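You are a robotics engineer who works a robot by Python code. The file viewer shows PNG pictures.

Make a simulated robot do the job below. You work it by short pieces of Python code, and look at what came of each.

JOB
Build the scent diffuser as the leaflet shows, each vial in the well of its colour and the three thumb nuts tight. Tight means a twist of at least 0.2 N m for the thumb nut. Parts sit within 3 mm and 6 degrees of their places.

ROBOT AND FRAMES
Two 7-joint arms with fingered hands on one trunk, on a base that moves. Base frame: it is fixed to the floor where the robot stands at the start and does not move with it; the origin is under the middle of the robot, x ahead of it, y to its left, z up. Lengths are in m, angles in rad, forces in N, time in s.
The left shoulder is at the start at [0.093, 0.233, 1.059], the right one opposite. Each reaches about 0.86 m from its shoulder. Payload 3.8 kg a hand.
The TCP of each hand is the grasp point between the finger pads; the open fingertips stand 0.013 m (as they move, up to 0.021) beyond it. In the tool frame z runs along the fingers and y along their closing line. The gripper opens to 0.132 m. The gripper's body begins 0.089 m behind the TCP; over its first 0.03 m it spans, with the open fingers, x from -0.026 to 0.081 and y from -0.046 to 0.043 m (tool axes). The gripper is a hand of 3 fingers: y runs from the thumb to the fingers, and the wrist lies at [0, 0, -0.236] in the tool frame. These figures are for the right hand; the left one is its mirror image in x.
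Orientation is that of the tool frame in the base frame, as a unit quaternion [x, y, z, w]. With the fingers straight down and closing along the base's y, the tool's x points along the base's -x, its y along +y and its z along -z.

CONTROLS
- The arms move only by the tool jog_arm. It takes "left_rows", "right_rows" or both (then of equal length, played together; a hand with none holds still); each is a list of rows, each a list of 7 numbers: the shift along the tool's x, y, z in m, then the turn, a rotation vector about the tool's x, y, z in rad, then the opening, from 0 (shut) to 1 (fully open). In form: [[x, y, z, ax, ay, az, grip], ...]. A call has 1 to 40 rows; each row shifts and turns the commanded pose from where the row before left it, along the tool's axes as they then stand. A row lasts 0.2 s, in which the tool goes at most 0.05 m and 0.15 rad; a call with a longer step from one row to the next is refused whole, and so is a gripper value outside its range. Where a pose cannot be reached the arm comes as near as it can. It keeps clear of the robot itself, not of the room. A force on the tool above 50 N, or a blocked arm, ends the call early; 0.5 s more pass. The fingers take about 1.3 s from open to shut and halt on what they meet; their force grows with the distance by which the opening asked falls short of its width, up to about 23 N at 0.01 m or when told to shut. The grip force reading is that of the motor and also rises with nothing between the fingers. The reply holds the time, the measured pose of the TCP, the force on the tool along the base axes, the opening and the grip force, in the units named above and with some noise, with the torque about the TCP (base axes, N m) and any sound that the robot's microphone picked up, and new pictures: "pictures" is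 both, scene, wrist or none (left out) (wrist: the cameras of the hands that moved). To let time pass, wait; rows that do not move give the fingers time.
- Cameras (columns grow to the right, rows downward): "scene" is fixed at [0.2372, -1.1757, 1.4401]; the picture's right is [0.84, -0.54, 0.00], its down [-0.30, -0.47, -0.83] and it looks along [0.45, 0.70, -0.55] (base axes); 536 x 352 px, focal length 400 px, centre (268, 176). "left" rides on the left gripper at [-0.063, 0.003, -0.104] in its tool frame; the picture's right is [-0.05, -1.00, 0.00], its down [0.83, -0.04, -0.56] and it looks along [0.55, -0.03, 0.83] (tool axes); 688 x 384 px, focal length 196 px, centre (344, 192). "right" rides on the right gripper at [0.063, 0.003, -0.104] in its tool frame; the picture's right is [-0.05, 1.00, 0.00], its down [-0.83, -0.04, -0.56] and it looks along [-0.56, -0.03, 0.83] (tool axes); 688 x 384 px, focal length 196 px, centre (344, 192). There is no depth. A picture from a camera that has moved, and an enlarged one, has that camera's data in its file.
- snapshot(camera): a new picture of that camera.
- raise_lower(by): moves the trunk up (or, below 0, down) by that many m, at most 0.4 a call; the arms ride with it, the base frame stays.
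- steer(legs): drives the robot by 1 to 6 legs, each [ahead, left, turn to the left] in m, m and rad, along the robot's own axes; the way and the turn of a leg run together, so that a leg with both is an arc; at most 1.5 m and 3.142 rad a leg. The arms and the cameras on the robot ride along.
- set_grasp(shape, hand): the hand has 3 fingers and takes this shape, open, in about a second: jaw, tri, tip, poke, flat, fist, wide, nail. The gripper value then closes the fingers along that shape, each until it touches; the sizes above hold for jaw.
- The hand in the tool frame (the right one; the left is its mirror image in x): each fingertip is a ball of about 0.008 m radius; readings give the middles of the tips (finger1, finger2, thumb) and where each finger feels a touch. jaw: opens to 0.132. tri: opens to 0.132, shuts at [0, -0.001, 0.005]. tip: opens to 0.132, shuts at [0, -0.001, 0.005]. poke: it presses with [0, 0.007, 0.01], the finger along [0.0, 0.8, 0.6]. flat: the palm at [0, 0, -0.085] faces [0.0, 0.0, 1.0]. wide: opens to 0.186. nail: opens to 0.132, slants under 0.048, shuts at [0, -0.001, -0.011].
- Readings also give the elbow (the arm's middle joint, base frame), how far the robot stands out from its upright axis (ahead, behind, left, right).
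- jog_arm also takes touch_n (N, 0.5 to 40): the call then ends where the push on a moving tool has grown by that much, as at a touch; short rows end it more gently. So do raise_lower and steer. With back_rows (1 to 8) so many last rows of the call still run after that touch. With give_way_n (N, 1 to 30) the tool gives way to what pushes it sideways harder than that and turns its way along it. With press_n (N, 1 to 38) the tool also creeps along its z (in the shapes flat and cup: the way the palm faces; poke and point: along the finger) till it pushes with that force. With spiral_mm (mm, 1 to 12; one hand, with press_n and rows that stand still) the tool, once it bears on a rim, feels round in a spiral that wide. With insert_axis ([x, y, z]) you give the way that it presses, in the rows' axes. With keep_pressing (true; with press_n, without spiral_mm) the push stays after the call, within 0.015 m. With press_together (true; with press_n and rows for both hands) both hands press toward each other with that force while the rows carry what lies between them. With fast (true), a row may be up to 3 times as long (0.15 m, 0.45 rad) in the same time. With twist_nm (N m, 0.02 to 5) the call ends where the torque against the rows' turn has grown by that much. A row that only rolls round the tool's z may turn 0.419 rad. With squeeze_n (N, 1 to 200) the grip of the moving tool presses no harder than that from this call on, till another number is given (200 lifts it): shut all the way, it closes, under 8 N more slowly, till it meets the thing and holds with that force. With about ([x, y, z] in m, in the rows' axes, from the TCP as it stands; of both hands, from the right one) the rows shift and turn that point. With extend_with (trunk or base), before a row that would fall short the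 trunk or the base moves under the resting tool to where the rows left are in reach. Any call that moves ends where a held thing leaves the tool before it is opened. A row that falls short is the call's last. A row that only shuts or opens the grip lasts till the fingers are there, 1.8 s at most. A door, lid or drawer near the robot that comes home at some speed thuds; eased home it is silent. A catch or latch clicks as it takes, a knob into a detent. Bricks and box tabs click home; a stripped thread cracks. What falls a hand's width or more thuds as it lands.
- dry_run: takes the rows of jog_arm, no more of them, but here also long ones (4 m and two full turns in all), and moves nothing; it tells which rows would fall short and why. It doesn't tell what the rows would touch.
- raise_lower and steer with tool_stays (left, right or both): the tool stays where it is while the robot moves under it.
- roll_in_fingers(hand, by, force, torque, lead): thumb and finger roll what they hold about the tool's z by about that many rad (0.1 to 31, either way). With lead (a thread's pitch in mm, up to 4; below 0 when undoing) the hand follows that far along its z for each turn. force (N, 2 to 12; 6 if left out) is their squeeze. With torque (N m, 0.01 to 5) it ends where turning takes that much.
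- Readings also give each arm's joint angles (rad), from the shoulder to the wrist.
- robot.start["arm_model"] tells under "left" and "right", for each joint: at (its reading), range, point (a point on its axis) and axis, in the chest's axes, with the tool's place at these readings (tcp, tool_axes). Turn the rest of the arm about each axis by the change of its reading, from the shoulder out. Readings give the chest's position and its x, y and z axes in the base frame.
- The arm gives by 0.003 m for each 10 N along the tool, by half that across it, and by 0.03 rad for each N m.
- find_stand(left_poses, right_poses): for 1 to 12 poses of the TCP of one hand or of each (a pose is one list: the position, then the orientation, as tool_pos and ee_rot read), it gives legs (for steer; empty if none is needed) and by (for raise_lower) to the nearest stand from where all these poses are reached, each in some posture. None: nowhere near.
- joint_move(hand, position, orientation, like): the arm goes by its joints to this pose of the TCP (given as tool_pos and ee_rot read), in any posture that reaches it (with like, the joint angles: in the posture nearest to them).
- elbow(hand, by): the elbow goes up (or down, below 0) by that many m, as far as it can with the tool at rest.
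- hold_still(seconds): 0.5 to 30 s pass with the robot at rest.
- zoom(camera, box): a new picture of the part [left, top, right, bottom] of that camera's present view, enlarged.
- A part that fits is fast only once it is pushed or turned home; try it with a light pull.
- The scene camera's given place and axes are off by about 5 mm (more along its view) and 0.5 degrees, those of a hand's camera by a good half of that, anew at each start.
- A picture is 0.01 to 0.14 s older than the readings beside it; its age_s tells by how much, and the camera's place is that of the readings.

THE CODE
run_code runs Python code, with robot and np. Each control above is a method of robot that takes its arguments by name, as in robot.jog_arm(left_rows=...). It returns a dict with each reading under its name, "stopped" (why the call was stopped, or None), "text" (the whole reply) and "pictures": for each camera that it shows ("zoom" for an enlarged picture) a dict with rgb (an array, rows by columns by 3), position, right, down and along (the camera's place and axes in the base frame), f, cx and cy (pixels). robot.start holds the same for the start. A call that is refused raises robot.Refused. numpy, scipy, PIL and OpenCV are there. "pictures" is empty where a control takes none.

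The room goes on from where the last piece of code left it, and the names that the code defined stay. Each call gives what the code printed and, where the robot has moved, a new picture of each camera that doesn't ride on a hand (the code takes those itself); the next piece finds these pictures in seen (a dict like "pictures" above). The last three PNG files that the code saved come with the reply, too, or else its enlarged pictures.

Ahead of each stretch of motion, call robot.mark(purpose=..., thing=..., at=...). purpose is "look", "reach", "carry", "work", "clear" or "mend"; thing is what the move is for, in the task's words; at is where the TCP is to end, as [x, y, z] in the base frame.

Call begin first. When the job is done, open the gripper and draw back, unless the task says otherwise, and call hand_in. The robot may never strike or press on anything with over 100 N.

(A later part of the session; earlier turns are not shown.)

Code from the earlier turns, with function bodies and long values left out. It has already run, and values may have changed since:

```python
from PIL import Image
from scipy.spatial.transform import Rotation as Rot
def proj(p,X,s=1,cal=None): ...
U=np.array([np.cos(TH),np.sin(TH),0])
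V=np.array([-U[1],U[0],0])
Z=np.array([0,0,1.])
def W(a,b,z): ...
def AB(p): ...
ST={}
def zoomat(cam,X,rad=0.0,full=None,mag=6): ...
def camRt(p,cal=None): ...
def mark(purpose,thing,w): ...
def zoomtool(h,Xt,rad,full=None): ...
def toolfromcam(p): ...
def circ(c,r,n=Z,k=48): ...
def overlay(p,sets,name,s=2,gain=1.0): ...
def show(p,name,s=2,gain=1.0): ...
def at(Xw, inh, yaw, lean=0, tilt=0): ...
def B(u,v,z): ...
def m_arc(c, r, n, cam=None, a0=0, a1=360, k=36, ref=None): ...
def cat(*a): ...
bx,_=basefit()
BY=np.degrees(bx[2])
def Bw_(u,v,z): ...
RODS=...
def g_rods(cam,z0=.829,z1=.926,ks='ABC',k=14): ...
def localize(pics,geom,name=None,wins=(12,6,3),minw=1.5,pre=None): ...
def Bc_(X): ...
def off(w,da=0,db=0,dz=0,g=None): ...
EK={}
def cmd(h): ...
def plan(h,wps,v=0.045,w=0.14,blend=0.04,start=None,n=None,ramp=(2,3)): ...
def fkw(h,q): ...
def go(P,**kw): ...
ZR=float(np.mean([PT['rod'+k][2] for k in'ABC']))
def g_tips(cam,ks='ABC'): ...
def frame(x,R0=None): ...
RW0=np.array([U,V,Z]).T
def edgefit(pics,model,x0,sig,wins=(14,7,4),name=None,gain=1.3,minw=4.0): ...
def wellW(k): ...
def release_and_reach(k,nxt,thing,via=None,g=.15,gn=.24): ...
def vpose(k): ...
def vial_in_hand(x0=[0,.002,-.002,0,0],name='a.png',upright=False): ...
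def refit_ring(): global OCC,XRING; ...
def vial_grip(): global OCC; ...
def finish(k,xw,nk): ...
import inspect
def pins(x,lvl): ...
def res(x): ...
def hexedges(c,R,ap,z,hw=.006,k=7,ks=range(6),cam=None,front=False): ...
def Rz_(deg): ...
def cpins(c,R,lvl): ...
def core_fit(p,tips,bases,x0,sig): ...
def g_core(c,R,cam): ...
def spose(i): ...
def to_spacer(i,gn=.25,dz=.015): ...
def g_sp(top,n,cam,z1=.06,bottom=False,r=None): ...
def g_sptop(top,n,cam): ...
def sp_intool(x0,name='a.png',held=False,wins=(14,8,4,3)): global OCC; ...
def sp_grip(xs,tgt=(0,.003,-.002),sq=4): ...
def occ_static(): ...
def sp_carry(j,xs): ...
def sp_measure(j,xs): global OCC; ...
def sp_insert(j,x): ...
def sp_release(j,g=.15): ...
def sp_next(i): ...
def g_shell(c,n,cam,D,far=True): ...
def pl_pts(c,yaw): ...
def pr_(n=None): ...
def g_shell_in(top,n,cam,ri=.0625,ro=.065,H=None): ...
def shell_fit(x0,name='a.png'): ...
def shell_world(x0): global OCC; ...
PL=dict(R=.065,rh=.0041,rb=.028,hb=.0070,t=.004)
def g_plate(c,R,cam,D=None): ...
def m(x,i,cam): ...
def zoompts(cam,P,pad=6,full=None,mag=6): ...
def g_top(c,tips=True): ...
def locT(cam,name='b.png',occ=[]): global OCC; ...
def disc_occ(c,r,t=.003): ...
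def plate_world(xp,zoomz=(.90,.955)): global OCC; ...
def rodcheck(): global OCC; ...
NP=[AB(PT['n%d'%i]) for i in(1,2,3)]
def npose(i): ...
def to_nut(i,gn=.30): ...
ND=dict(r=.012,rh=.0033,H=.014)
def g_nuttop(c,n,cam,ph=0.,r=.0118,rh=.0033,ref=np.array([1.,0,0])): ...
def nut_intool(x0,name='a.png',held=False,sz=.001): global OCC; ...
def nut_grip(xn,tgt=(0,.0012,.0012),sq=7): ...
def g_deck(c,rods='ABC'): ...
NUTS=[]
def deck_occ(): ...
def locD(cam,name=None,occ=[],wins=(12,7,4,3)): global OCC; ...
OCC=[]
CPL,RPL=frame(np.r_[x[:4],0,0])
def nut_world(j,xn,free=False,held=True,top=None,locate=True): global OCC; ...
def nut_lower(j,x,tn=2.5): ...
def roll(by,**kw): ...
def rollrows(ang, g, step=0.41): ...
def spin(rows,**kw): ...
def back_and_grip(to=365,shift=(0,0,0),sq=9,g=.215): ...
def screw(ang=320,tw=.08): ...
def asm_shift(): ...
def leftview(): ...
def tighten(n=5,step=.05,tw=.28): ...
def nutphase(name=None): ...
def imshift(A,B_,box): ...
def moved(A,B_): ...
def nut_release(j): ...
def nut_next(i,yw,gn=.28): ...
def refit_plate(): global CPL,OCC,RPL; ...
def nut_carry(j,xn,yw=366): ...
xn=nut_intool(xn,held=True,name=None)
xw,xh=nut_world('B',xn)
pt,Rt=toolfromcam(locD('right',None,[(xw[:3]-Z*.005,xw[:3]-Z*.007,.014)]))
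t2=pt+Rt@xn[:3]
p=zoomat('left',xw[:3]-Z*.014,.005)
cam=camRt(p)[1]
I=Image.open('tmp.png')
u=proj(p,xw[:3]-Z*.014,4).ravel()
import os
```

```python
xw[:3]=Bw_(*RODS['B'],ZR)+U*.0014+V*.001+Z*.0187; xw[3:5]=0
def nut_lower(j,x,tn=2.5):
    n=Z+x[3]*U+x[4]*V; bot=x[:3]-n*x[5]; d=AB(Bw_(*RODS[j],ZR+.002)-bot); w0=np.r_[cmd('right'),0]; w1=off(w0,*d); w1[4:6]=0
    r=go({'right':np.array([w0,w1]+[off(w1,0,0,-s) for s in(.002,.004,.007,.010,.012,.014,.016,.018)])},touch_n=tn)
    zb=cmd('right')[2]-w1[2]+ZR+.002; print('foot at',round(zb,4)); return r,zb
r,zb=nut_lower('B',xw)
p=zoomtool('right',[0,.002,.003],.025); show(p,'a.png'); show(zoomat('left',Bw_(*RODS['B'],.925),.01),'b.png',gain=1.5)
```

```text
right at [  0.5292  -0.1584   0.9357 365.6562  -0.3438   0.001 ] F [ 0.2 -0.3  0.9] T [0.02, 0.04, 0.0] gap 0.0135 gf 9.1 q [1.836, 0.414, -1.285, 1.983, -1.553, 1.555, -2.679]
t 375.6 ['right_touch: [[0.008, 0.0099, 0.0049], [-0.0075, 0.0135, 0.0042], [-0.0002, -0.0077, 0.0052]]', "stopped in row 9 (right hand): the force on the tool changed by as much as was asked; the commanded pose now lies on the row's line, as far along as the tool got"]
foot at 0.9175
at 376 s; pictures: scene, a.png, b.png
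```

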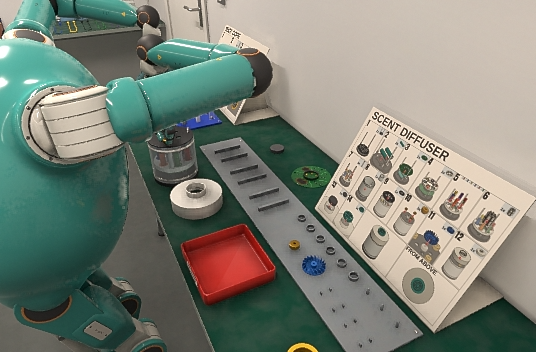

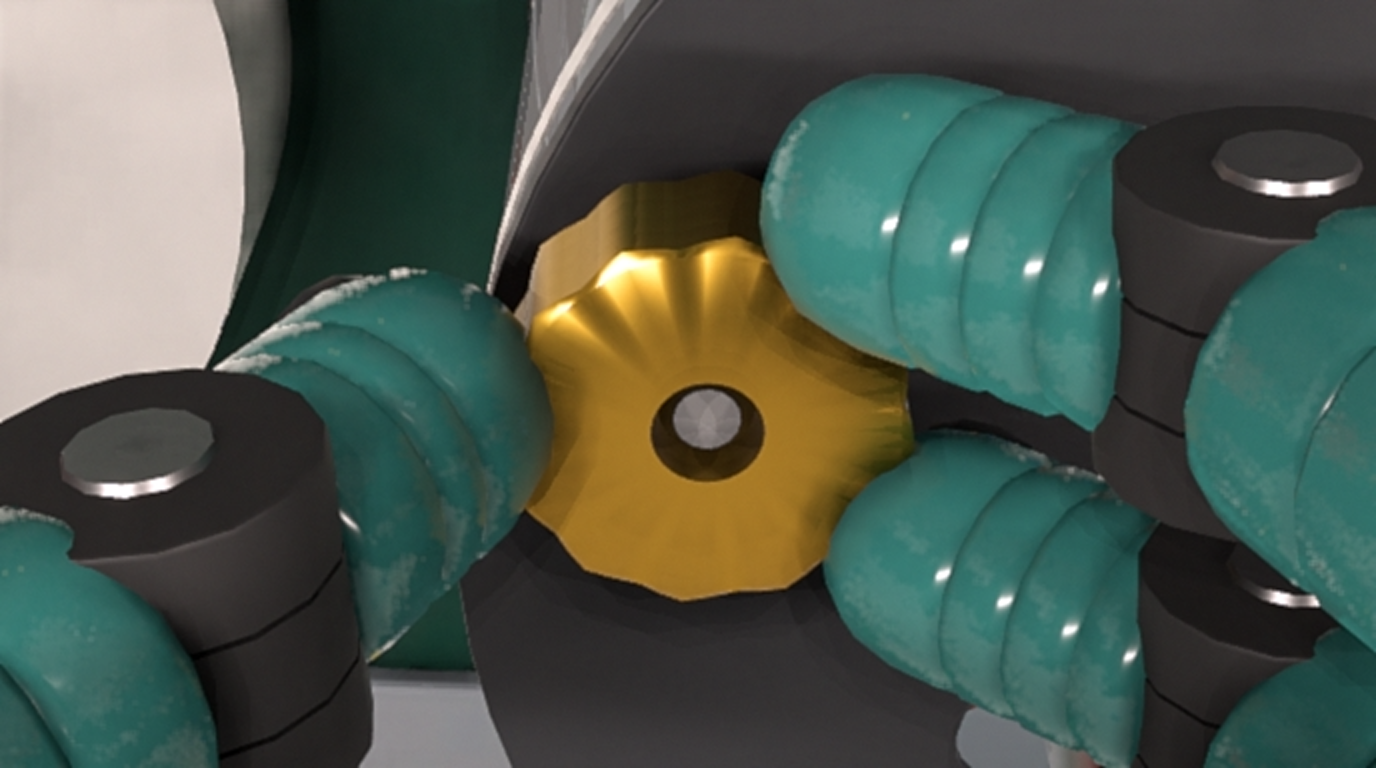

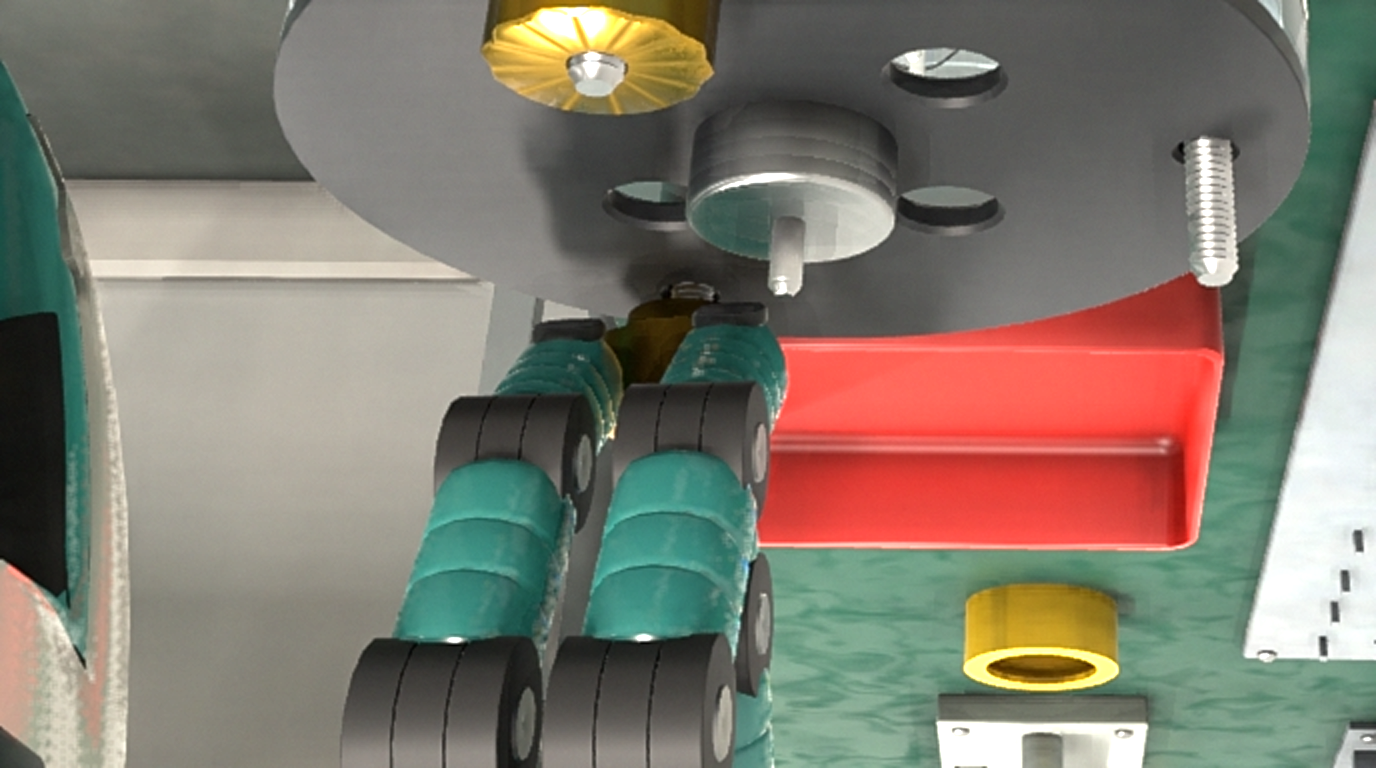

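```python
def rod_intool(j):
    top=Bw_(*RODS[j],ZR); pt,Rt=toolfromcam(locD('right',None,[(top-Z*.005,top-Z*.007,.014)])); c=(top-pt)@Rt; print('rod tip in tool',c,'tcp z',pt[2].round(4)); return c,pt
def screw_about(c,ang=320,dz=.0009,tw=.08,dz0=0.):
    rows=rollrows(ang,0,step=.36); tot=sum(x[5] for x in rows); c=np.array([c[0],c[1],0])
    for k,x in enumerate(rows):
        s=c-Rot.from_rotvec([0,0,x[5]]).apply(c); x[0],x[1],x[2]=float(s[0]),float(s[1]),float(dz*x[5]/tot+(dz0 if k==0 else 0))
    return spin(rows,twist_nm=tw,fast=True)
mark('work','thumb nut',B(*RODS['B'],.930)); c,pt=rod_intool('B')
r=screw_about(c,ang=322,dz0=.0004)
c,pt=rod_intool('B'); xw,xh=nut_world('B',None,held=False,top=Bw_(*RODS['B'],ZR+.0006))
```

```text
view right [ 0.6  -0.05  1.15  0.66 -0.12  0.1 ] sd [0.26 0.27 0.21 1.48 1.53 1.49] (0.56, 0.63, [152])
rod tip in tool [-0.0001  0.0027  0.0054] tcp z 0.9355
right at [ 0.5309 -0.1583  0.9347 43.5585  0.18    0.1822] F [-0.4 -0.1  2.4] T [0.0, 0.01, 0.0] gap 0.0136 gf 8.8 q [1.888, 0.424, -1.335, 1.972, -1.52, 1.503, 2.934]
t 379.3 ['right_touch: [[0.0081, 0.0094, 0.0046], [-0.0072, 0.0129, 0.0047], [0.0002, -0.0093, 0.0046]]']
view right [-0.65  0.75  1.77  0.11 -0.25  0.31] sd [0.28 0.26 0.26 1.48 1.51 1.45] (0.53, 0.51, [173])
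rod tip in tool [0.0002 0.0026 0.0038] tcp z 0.9339
view left [ 1.08  0.77 -0.35  0.63  0.38 -0.2 ] sd [0.43 0.27 0.33 1.02 1.28 1.15] (0.69, 0.28, [226])
view right [-0.66  0.9   2.09  0.12 -0.35  0.38] sd [0.28 0.25 0.25 1.49 1.5  1.46] (0.55, 0.54, [171])
top - rod tip [0.0005 0.0007 0.001 ] foot [ 0.0004  0.0008 -0.013 ] tilt [ 0.33 -0.24] [0.014  0.0085] [ 0.06  0.05  0.11 11.63  9.05  0.09  0.1 ] (0.72, 0.36, [54, 27]) in hand [-0.0004  0.0028  0.0026]
at 379 s; pictures: scene, a.png, b.png
```

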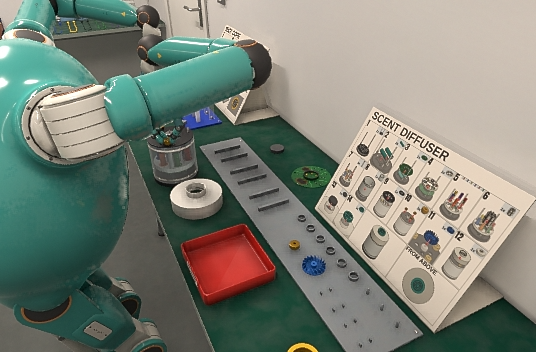

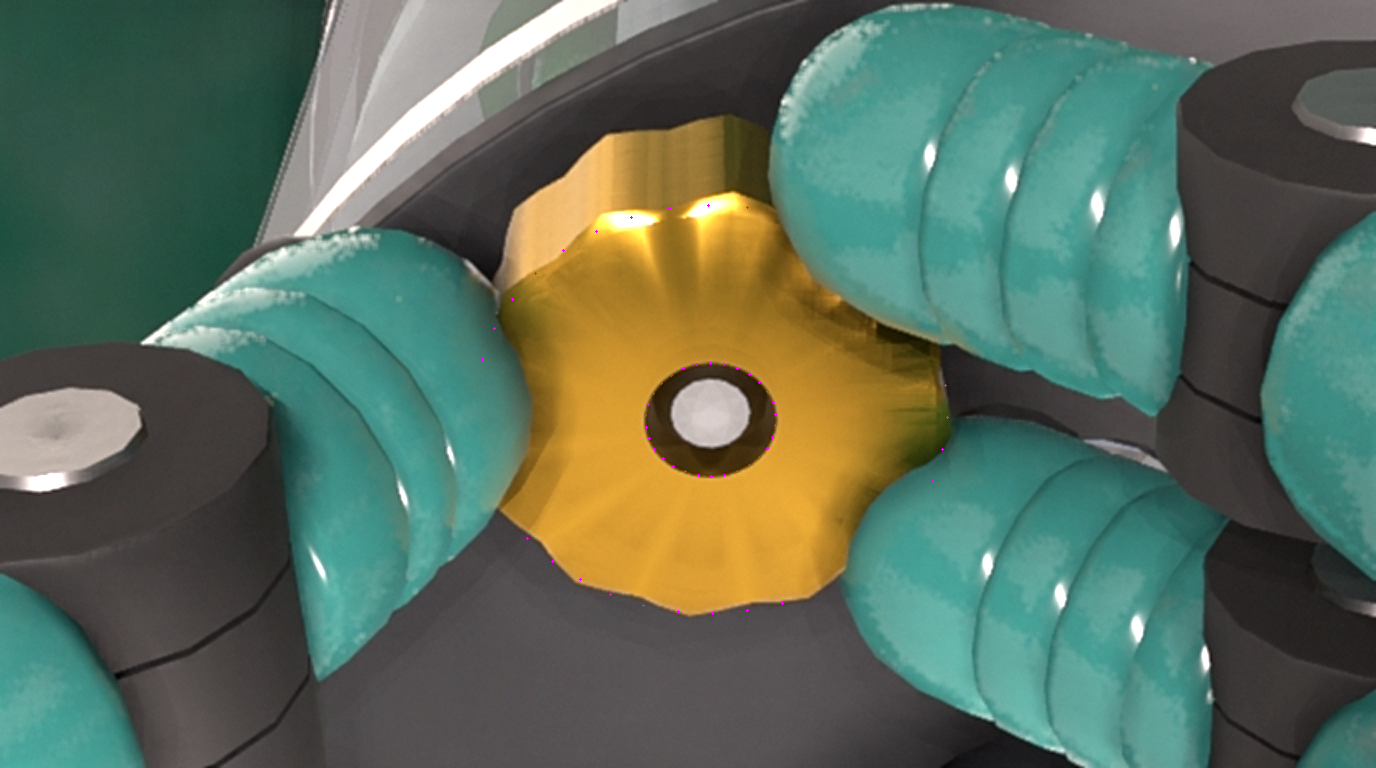

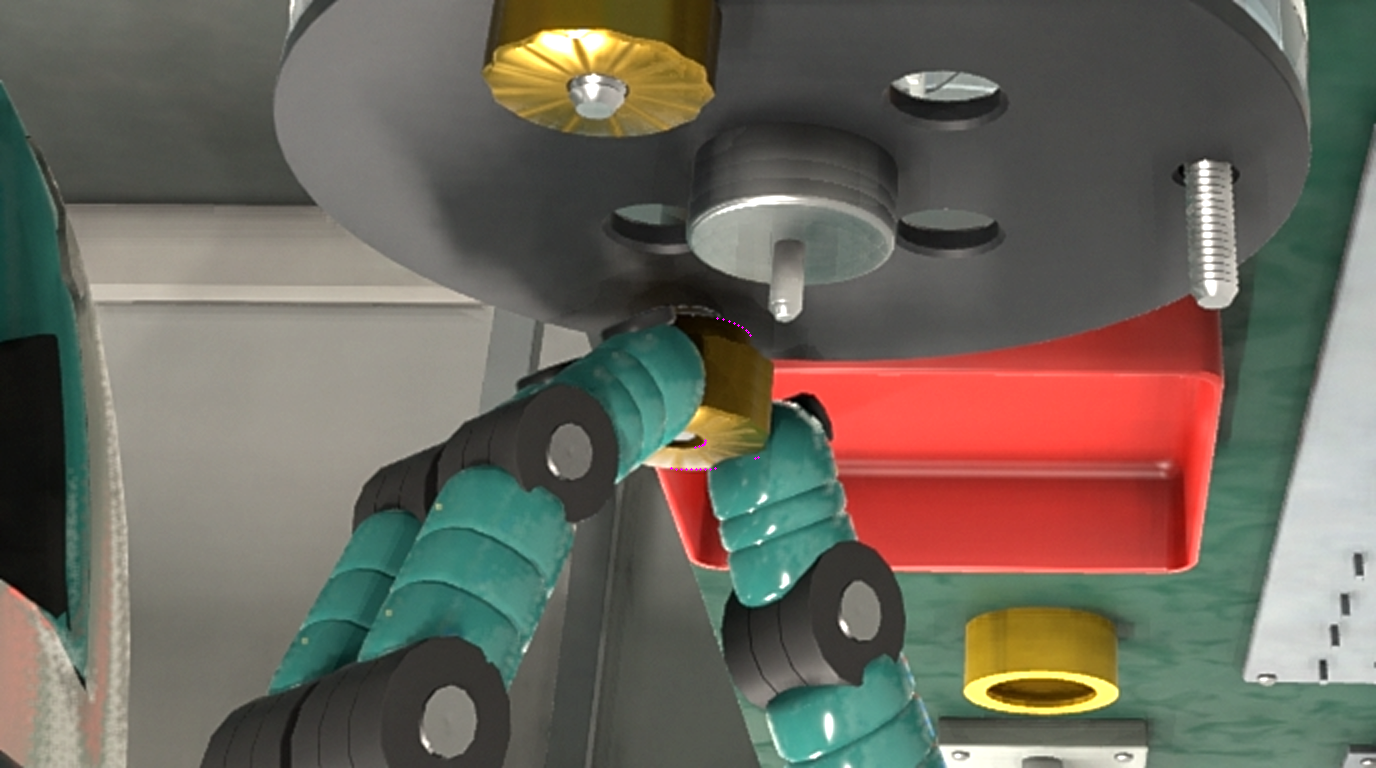

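```python
def run_down(j,c,pt,to=376,ang=330,nmax=5):
    sh=(float(c[0]),float(c[1]),float(pt[2]-.9300))
    for k in range(nmax):
        r=back_and_grip(to=to,shift=sh if k==0 else (0,0,0)); assert len(ST['right_touch'])==3
        r=screw(ang)
        if r['stopped']: break
        if k==2 and pt[2]>0: 
            x,_=nut_world(j,None,held=False,top=Bw_(*RODS[j],ZR-.002)); 
            if x[2]-ZR<-.0022: print('near the seat'); break
    return r
r=run_down('B',[0,.0026],pt,nmax=4)
xw,xh=nut_world('B',None,held=False,top=Bw_(*RODS['B'],ZR-.0025))
```

```text
right at [  0.53    -0.156    0.9297 375.7557  -0.0292   0.3427] F [-0.7  0.3  0.5] T [0.01, 0.01, 0.01] gap 0.0153 gf 6.8 q [1.826, 0.401, -1.297, 1.962, -1.562, 1.552, -2.866]
t 384.1 ['right_touch: [[0.0083, 0.0092, 0.0044], [-0.0067, 0.0109, 0.0061], [-0.0016, -0.0119, 0.0041]]']
right at [ 0.531  -0.1552  0.9295 45.7702  0.078  -0.2156] F [ 3.1  1.6 -0.7] T [0.01, -0.01, 0.03] gap 0.0153 gf 8.9 q [1.876, 0.414, -1.337, 1.974, -1.541, 1.503, 2.906]
t 387.7 ['right_touch: [[0.0081, 0.009, 0.0055], [-0.007, 0.0097, 0.0049], [-0.0009, -0.012, 0.0038]]']
right at [  0.529   -0.1563   0.9293 375.87    -0.0099   0.1142] F [ 0.1 -1.9 -0.1] T [0.01, -0.01, -0.02] gap 0.0159 gf 6.1 q [1.834, 0.401, -1.3, 1.967, -1.56, 1.548, -2.862]
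t 393.4 ['right_touch: [[0.0088, 0.0097, 0.0055], [-0.0093, 0.0096, 0.0056], [-0.0007, -0.012, 0.0043]]']
right at [ 0.5306 -0.1561  0.9279 45.6238 -0.2156 -0.0777] F [ 2.3 -1.   0.3] T [-0.01, 0.01, 0.02] gap 0.0162 gf 9.0 q [1.873, 0.415, -1.34, 1.969, -1.538, 1.494, 2.897]
t 397.0 ['right_touch: [[0.0085, 0.0089, 0.0048], [-0.0072, 0.0115, 0.0053], [-0.0004, -0.01, 0.0039]]']
right at [  0.5306  -0.1552   0.9303 375.8702   0.0945   0.2383] F [ 0.4 -1.9 -0.5] T [0.01, -0.01, -0.01] gap 0.0172 gf 8.8 q [1.831, 0.403, -1.299, 1.965, -1.56, 1.548, -2.866]
t 402.6 ['right_touch: [[0.0094, 0.0098, 0.0046], [-0.0087, 0.0103, 0.005], [-0.001, -0.0114, 0.004]]']
right at [ 0.5306 -0.1564  0.9292 45.7703  0.      0.    ] F [ 2.9 -1.1  0.7] T [0.0, -0.01, 0.01] gap 0.0165 gf 8.9 q [1.881, 0.415, -1.339, 1.97, -1.536, 1.499, 2.902]
t 406.2 ['right_touch: [[0.0088, 0.0092, 0.0045], [-0.0076, 0.0113, 0.0044], [-0.0011, -0.0106, 0.0032]]']
view left [ 1.18  0.59 -0.49  0.52  0.35 -0.61] sd [0.43 0.27 0.33 1.04 1.29 1.15] (0.7, 0.31, [223])
view right [-0.4  -0.01  0.09 -0.22  0.23 -0.01] sd [0.27 0.24 0.25 1.46 1.49 1.45] (0.68, 0.46, [161])
top - rod tip [-0.0002  0.     -0.0019] foot [-0.0002 -0.     -0.0159] tilt [-0.2  0.1] [0.014  0.0085] [ 0.06  0.06  0.08 10.72  8.85  0.09  0.1 ] (0.48, 0.77, [63, 47]) in hand [0.0004 0.0009 0.0011]
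right at [  0.5308  -0.1571   0.9299 375.8699  -0.1241   0.1043] F [ 0.1  0.4 -0.4] T [0.0, 0.0, -0.01] gap 0.0173 gf 6.6 q [1.827, 0.403, -1.293, 1.969, -1.566, 1.555, -2.862]
t 411.9 ['right_touch: [[0.0083, 0.0095, 0.0056], [-0.0092, 0.0109, 0.0051], [0.0, -0.0114, 0.0041]]']
right at [ 0.5312 -0.1574  0.9297 91.866  -0.1678 -0.1561] F [-1.  -0.4  0. ] T [0.02, -0.02, -0.04] gap 0.0164 gf 9.6 q [1.852, 0.412, -1.321, 1.97, -1.55, 1.518, 2.093]
t 415.3 ['right_touch: [[0.0069, 0.0092, 0.005], [-0.0076, 0.0103, 0.0049], [-0.0008, -0.011, 0.0045]]', 'stopped in row 15 (right hand): the torque grew by the amount asked; the commanded pose is now the measured one']
view left [ 1.36  0.48 -0.68 -0.14  0.54 -0.89] sd [0.44 0.28 0.34 1.06 1.28 1.16] (0.68, 0.39, [221])
view right [-1.35 -1.02  0.3   0.17 -0.54 -0.23] sd [0.28 0.24 0.25 1.45 1.49 1.51] (0.59, 0.45, [137])
top - rod tip [-0.0005  0.     -0.0024] foot [-0.0003  0.     -0.0164] tilt [-0.89 -0.  ] [0.014  0.0085] [0.05 0.06 0.07 9.76 7.11 0.09 0.09] (0.57, 0.54, [62, 88]) in hand [-0.0008  0.0006  0.0024]
at 415 s; pictures: scene, a.png, b.png
```

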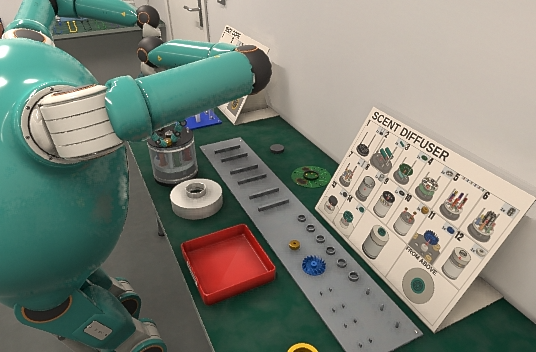

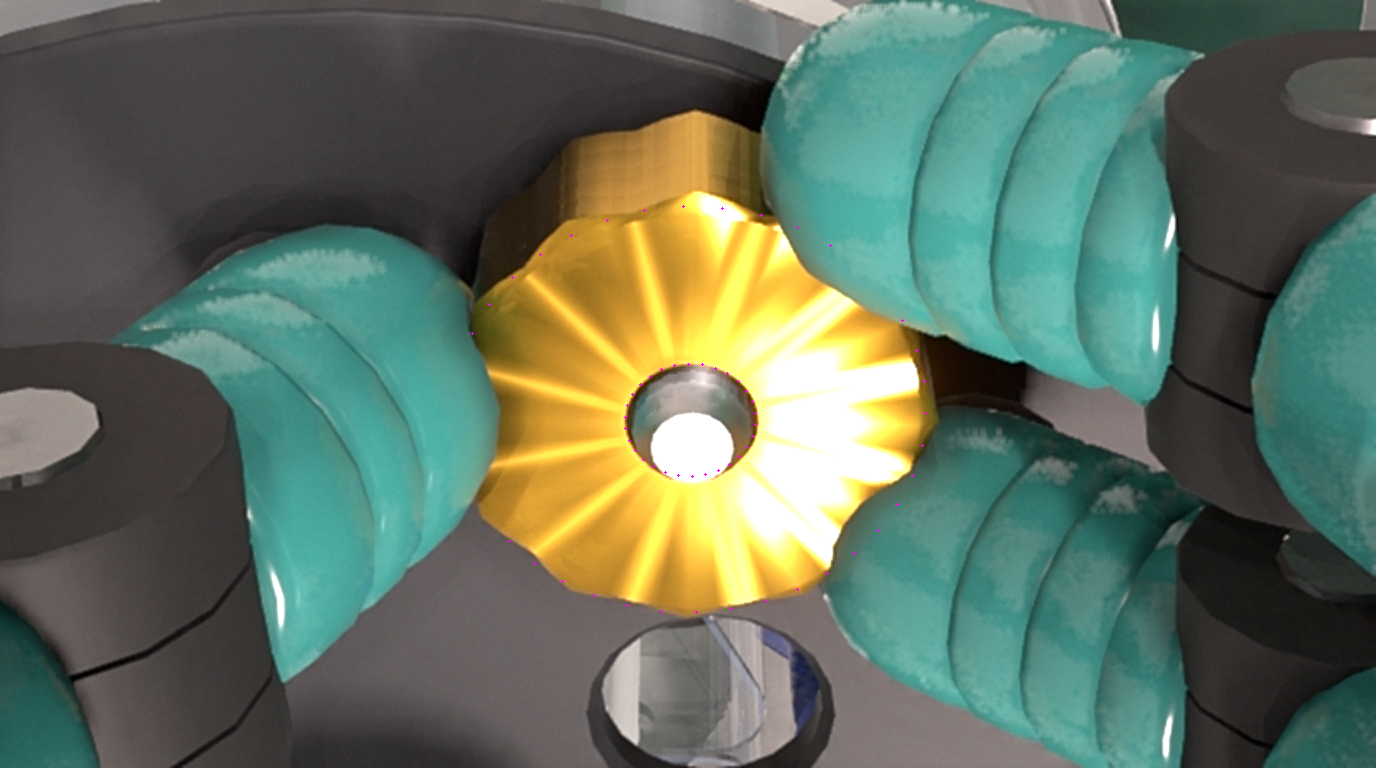

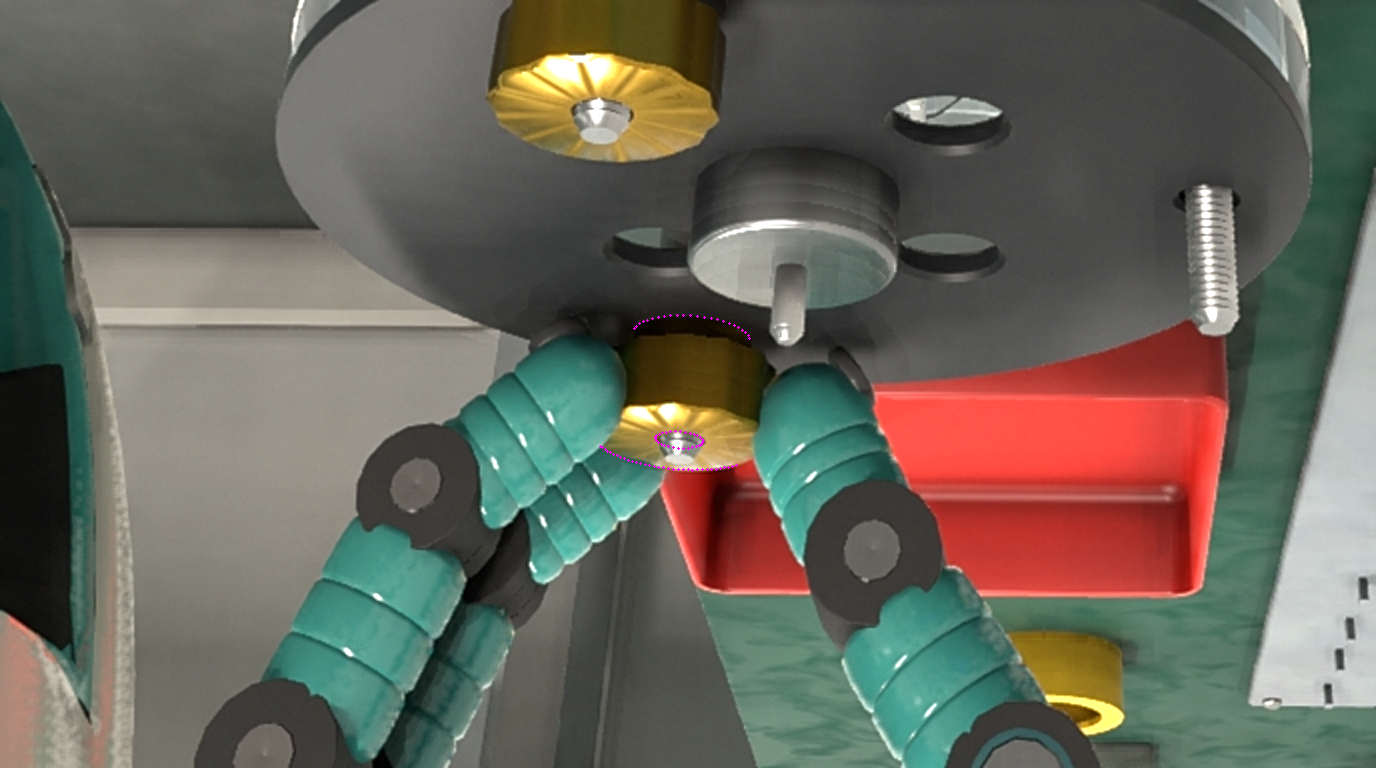

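```python
Lref=leftview()
r=spin([[0,0,0,0,0,0,0]]+[[0,0,0,0,0,.068,0]]*12,squeeze_n=22,twist_nm=.36); print('Tz',ST['right_wrist_torque'][2],[l for l in r['text'].split('\n') if 'heard' in l])
p1=nutphase('a.png'); L3=leftview(); moved(Lref,L3)
```

```text
right at [ 0.5269 -0.1558  0.9314 45.3692 -0.2543  0.0307] F [-3.8 -4.6  1.1] T [0.0, 0.04, 0.13] gap 0.0165 gf 22.6 q [1.855, 0.41, -1.321, 1.972, -1.546, 1.517, 2.909]
t 419.2 ['right_touch: [[0.0064, 0.0076, 0.0047], [-0.0094, 0.0107, 0.0052], [-0.0023, -0.0093, 0.0033]]']
Tz 0.13 []
mat [ 0.7  -0.33] foot [ 0.54 -1.33] rod C [ 3.5  -1.12]
at 419 s; pictures: scene, a.png
```

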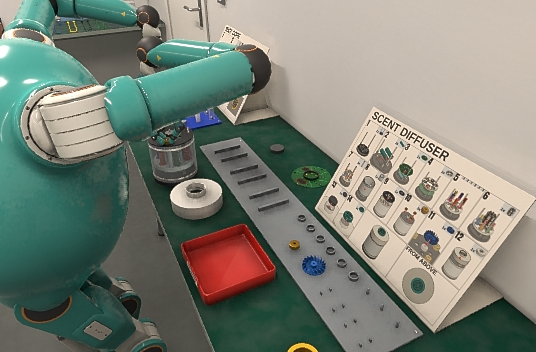

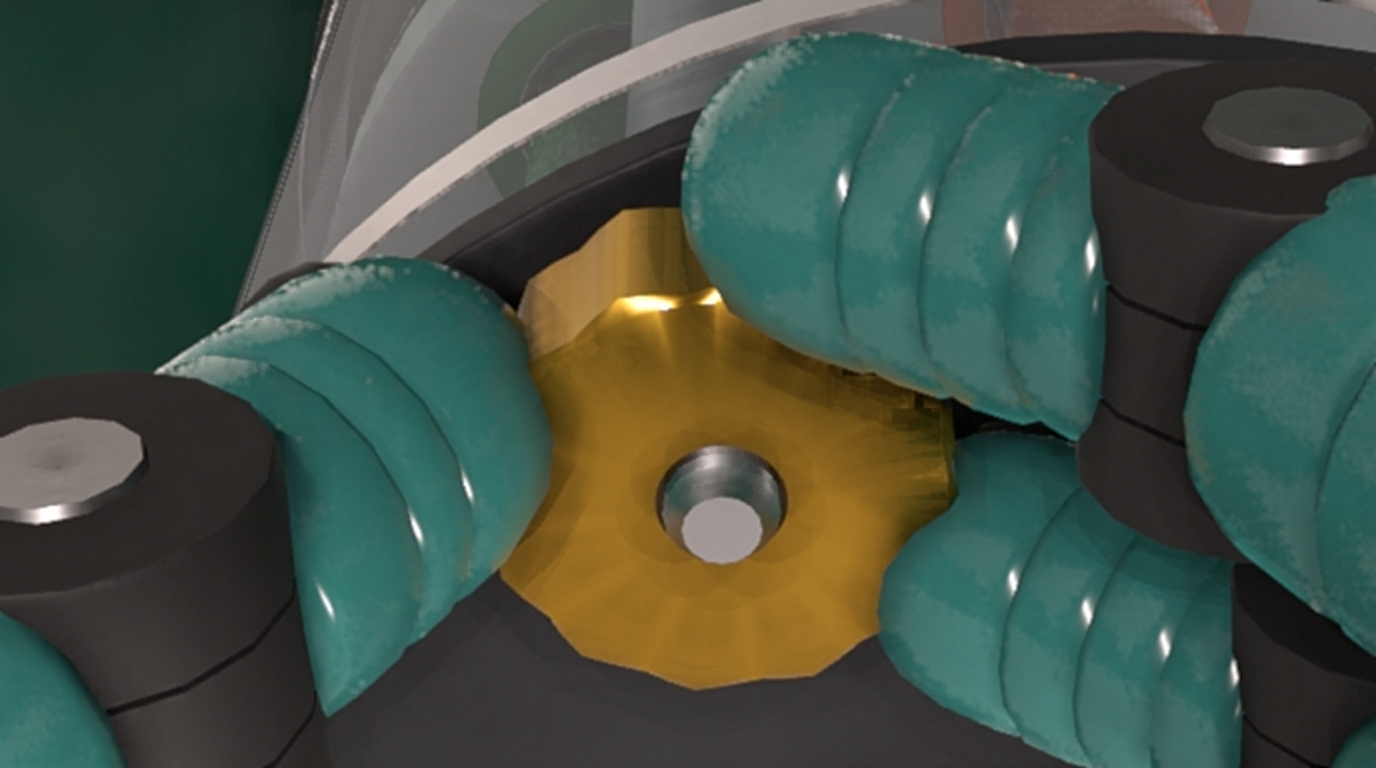

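```python
for q in([1.881,0.415,-1.339,1.97,-1.536,1.499,2.902],[1.852,0.412,-1.321,1.97,-1.55,1.518,2.093],ST['right_joint angles']): 
    print(fkw('right',q))
print(ST['right_fingertips'],ST['chest position'])
Image.fromarray(L3.astype('uint8')).resize((1376,768)).save('c.png')
c,pt=rod_intool('B'); print(AB(pt)); xw,xh=nut_world('B',None,held=False,top=Bw_(*RODS['B'],ZR-.0025))
```

```text
(array([ 0.5293, -0.1561,  0.9321, 45.7326,  0.2196, -0.3738]), array([ 0.6597, -0.4241,  1.1892]))
(array([ 0.5289, -0.1567,  0.9296, 91.8757, -0.0674, -0.2031]), array([ 0.6606, -0.4258,  1.1799]))
(array([ 0.5269, -0.1566,  0.9303, 45.3839, -0.2337,  0.0128]), array([ 0.6604, -0.4249,  1.1807]))
[[0.0122, 0.0075, 0.0041], [-0.012, 0.0165, 0.0047], [-0.0001, -0.0162, 0.0026]] [0.2295, -0.3078, 1.1548]
view right [-0.83 -1.59  0.2   0.13 -0.27 -0.28] sd [0.3  0.27 0.36 1.52 1.52 1.48] (0.39, 0.87, [156])
rod tip in tool [-0.0029 -0.0005  0.0003] tcp z 0.9304
[ 0.5281 -0.1574  0.9304]
view left [-0.61  1.46  0.9   0.55 -0.02 -0.52] sd [0.45 0.34 0.44 1.28 1.37 1.32] (0.39, 0.93, [225])
view right [-0.87 -1.64  0.17 -0.23 -0.2  -0.54] sd [0.29 0.26 0.27 1.5  1.51 1.47] (0.42, 0.89, [168])
top - rod tip [ 0.0002  0.0005 -0.0026] foot [ 0.0002  0.0006 -0.0165] tilt [ 0.07 -0.4 ] [0.014  0.0085] [ 0.09  0.08  0.12 11.13 11.6   0.09  0.1 ] (0.3, 1.28, [56, 38]) in hand [-0.0035 -0.0003  0.0029]
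at 419 s; pictures: c.png, a.png, b.png
```

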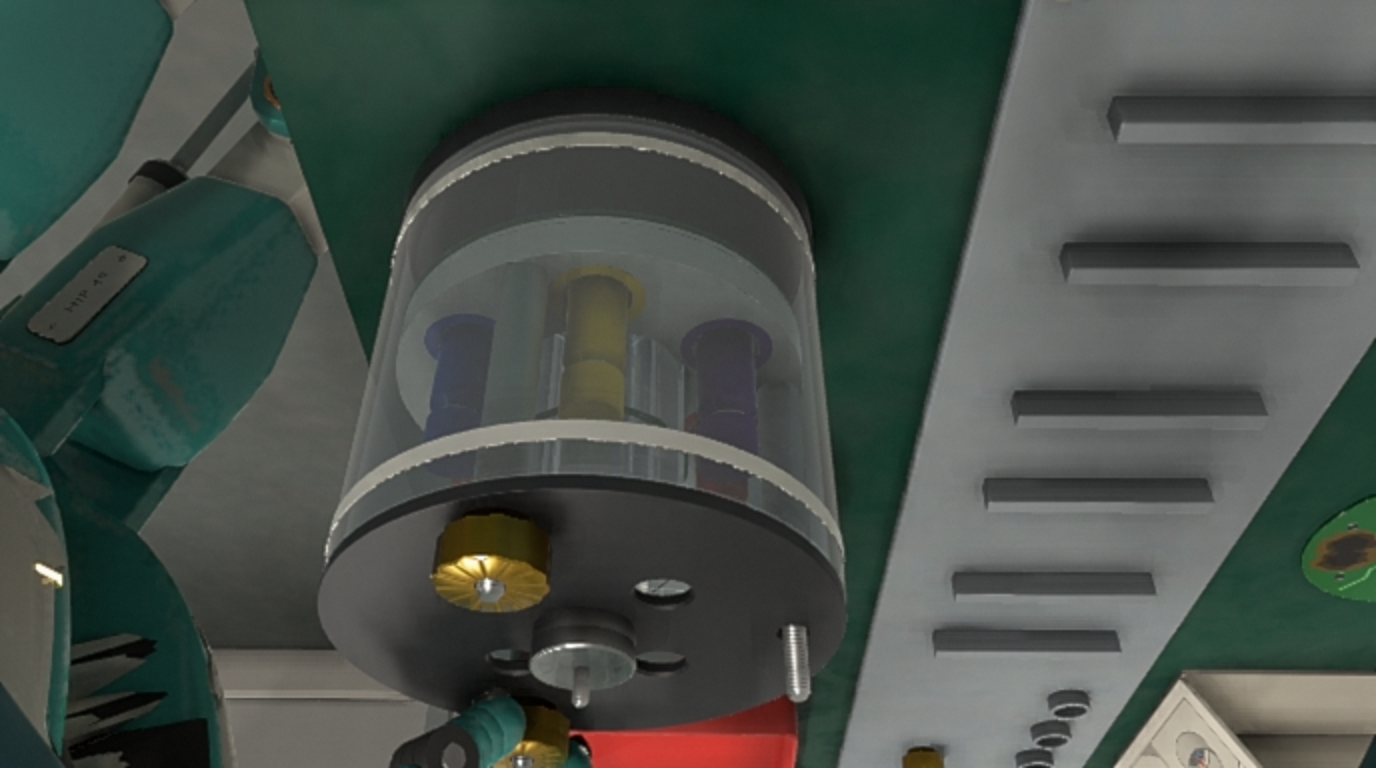

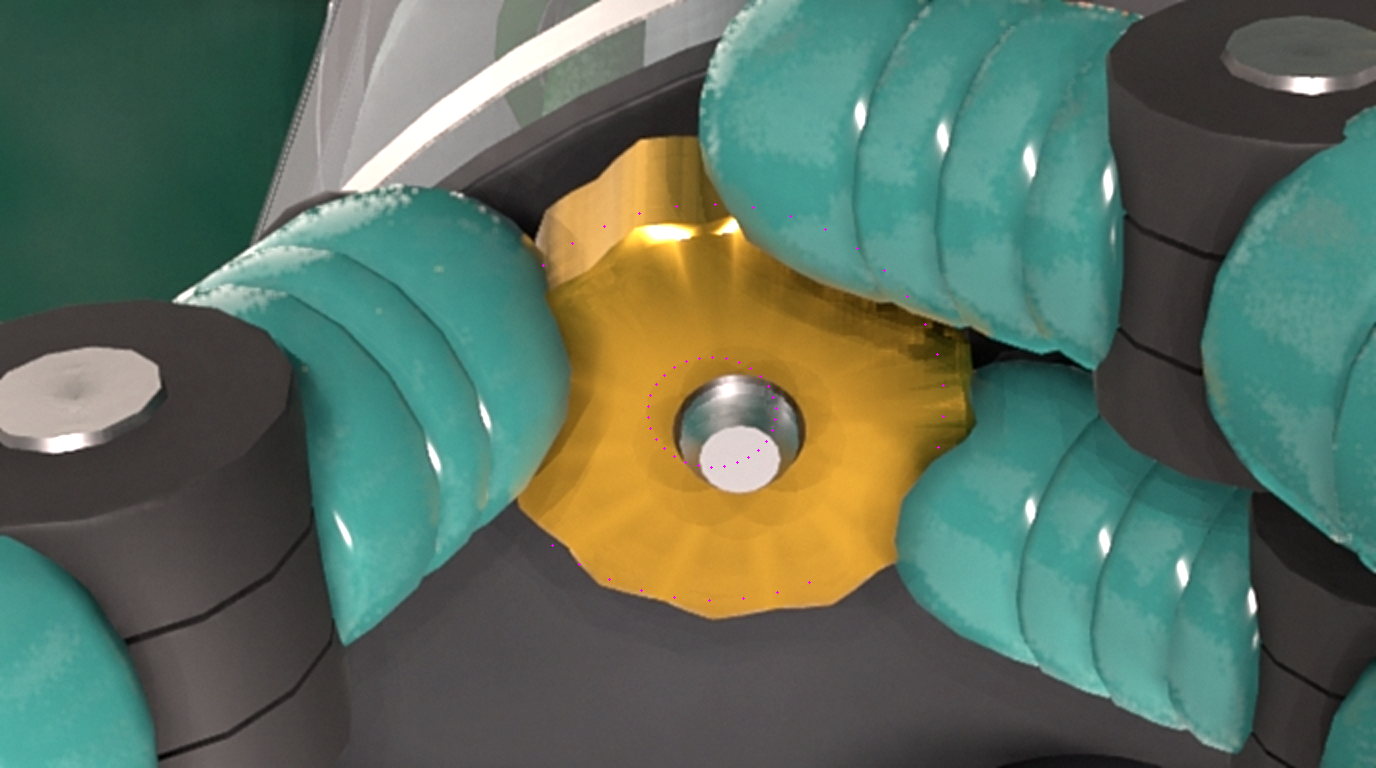

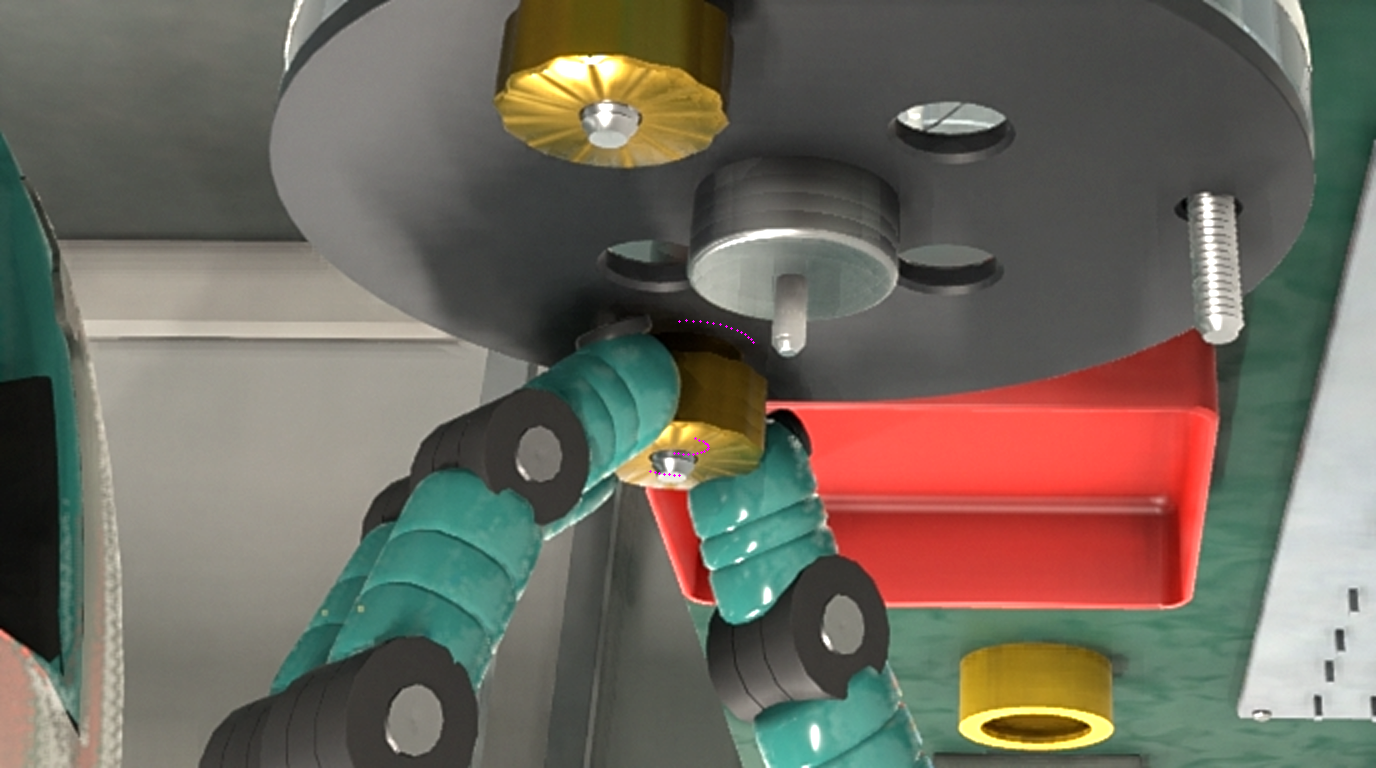

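```python
mark('mend','thumb nut',B(*RODS['B'],.930))
r=spin([[0,0,0,0,0,0,.23]],squeeze_n=9)
L3=leftview(); moved(Lref,L3); Image.fromarray(L3.astype('uint8')).resize((1376,768)).save('c.png')
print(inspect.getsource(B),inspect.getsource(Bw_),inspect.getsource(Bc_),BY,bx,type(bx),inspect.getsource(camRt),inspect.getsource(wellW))
p=zoomtool('right',[0,0,.003],.025); show(p,'a.png')
```

```text
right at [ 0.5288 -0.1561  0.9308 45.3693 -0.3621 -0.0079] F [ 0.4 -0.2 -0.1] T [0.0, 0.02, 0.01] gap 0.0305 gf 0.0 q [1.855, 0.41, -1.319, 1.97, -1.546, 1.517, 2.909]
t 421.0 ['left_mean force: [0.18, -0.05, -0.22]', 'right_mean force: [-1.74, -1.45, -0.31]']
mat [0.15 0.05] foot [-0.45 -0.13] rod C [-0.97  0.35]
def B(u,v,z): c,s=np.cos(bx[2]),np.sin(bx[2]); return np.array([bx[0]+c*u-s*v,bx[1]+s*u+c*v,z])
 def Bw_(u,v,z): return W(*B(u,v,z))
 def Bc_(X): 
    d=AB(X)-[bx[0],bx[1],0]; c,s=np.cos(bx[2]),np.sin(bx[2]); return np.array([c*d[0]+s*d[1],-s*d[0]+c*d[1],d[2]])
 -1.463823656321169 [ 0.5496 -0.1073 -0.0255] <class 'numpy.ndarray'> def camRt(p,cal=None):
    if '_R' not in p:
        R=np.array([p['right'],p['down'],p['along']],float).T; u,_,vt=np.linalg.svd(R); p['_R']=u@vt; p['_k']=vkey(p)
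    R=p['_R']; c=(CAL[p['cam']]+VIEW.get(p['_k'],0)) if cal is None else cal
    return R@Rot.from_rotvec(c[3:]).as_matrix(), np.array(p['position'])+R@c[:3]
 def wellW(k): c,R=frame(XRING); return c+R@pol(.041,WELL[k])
at 421 s; pictures: scene, c.png, a.png
```

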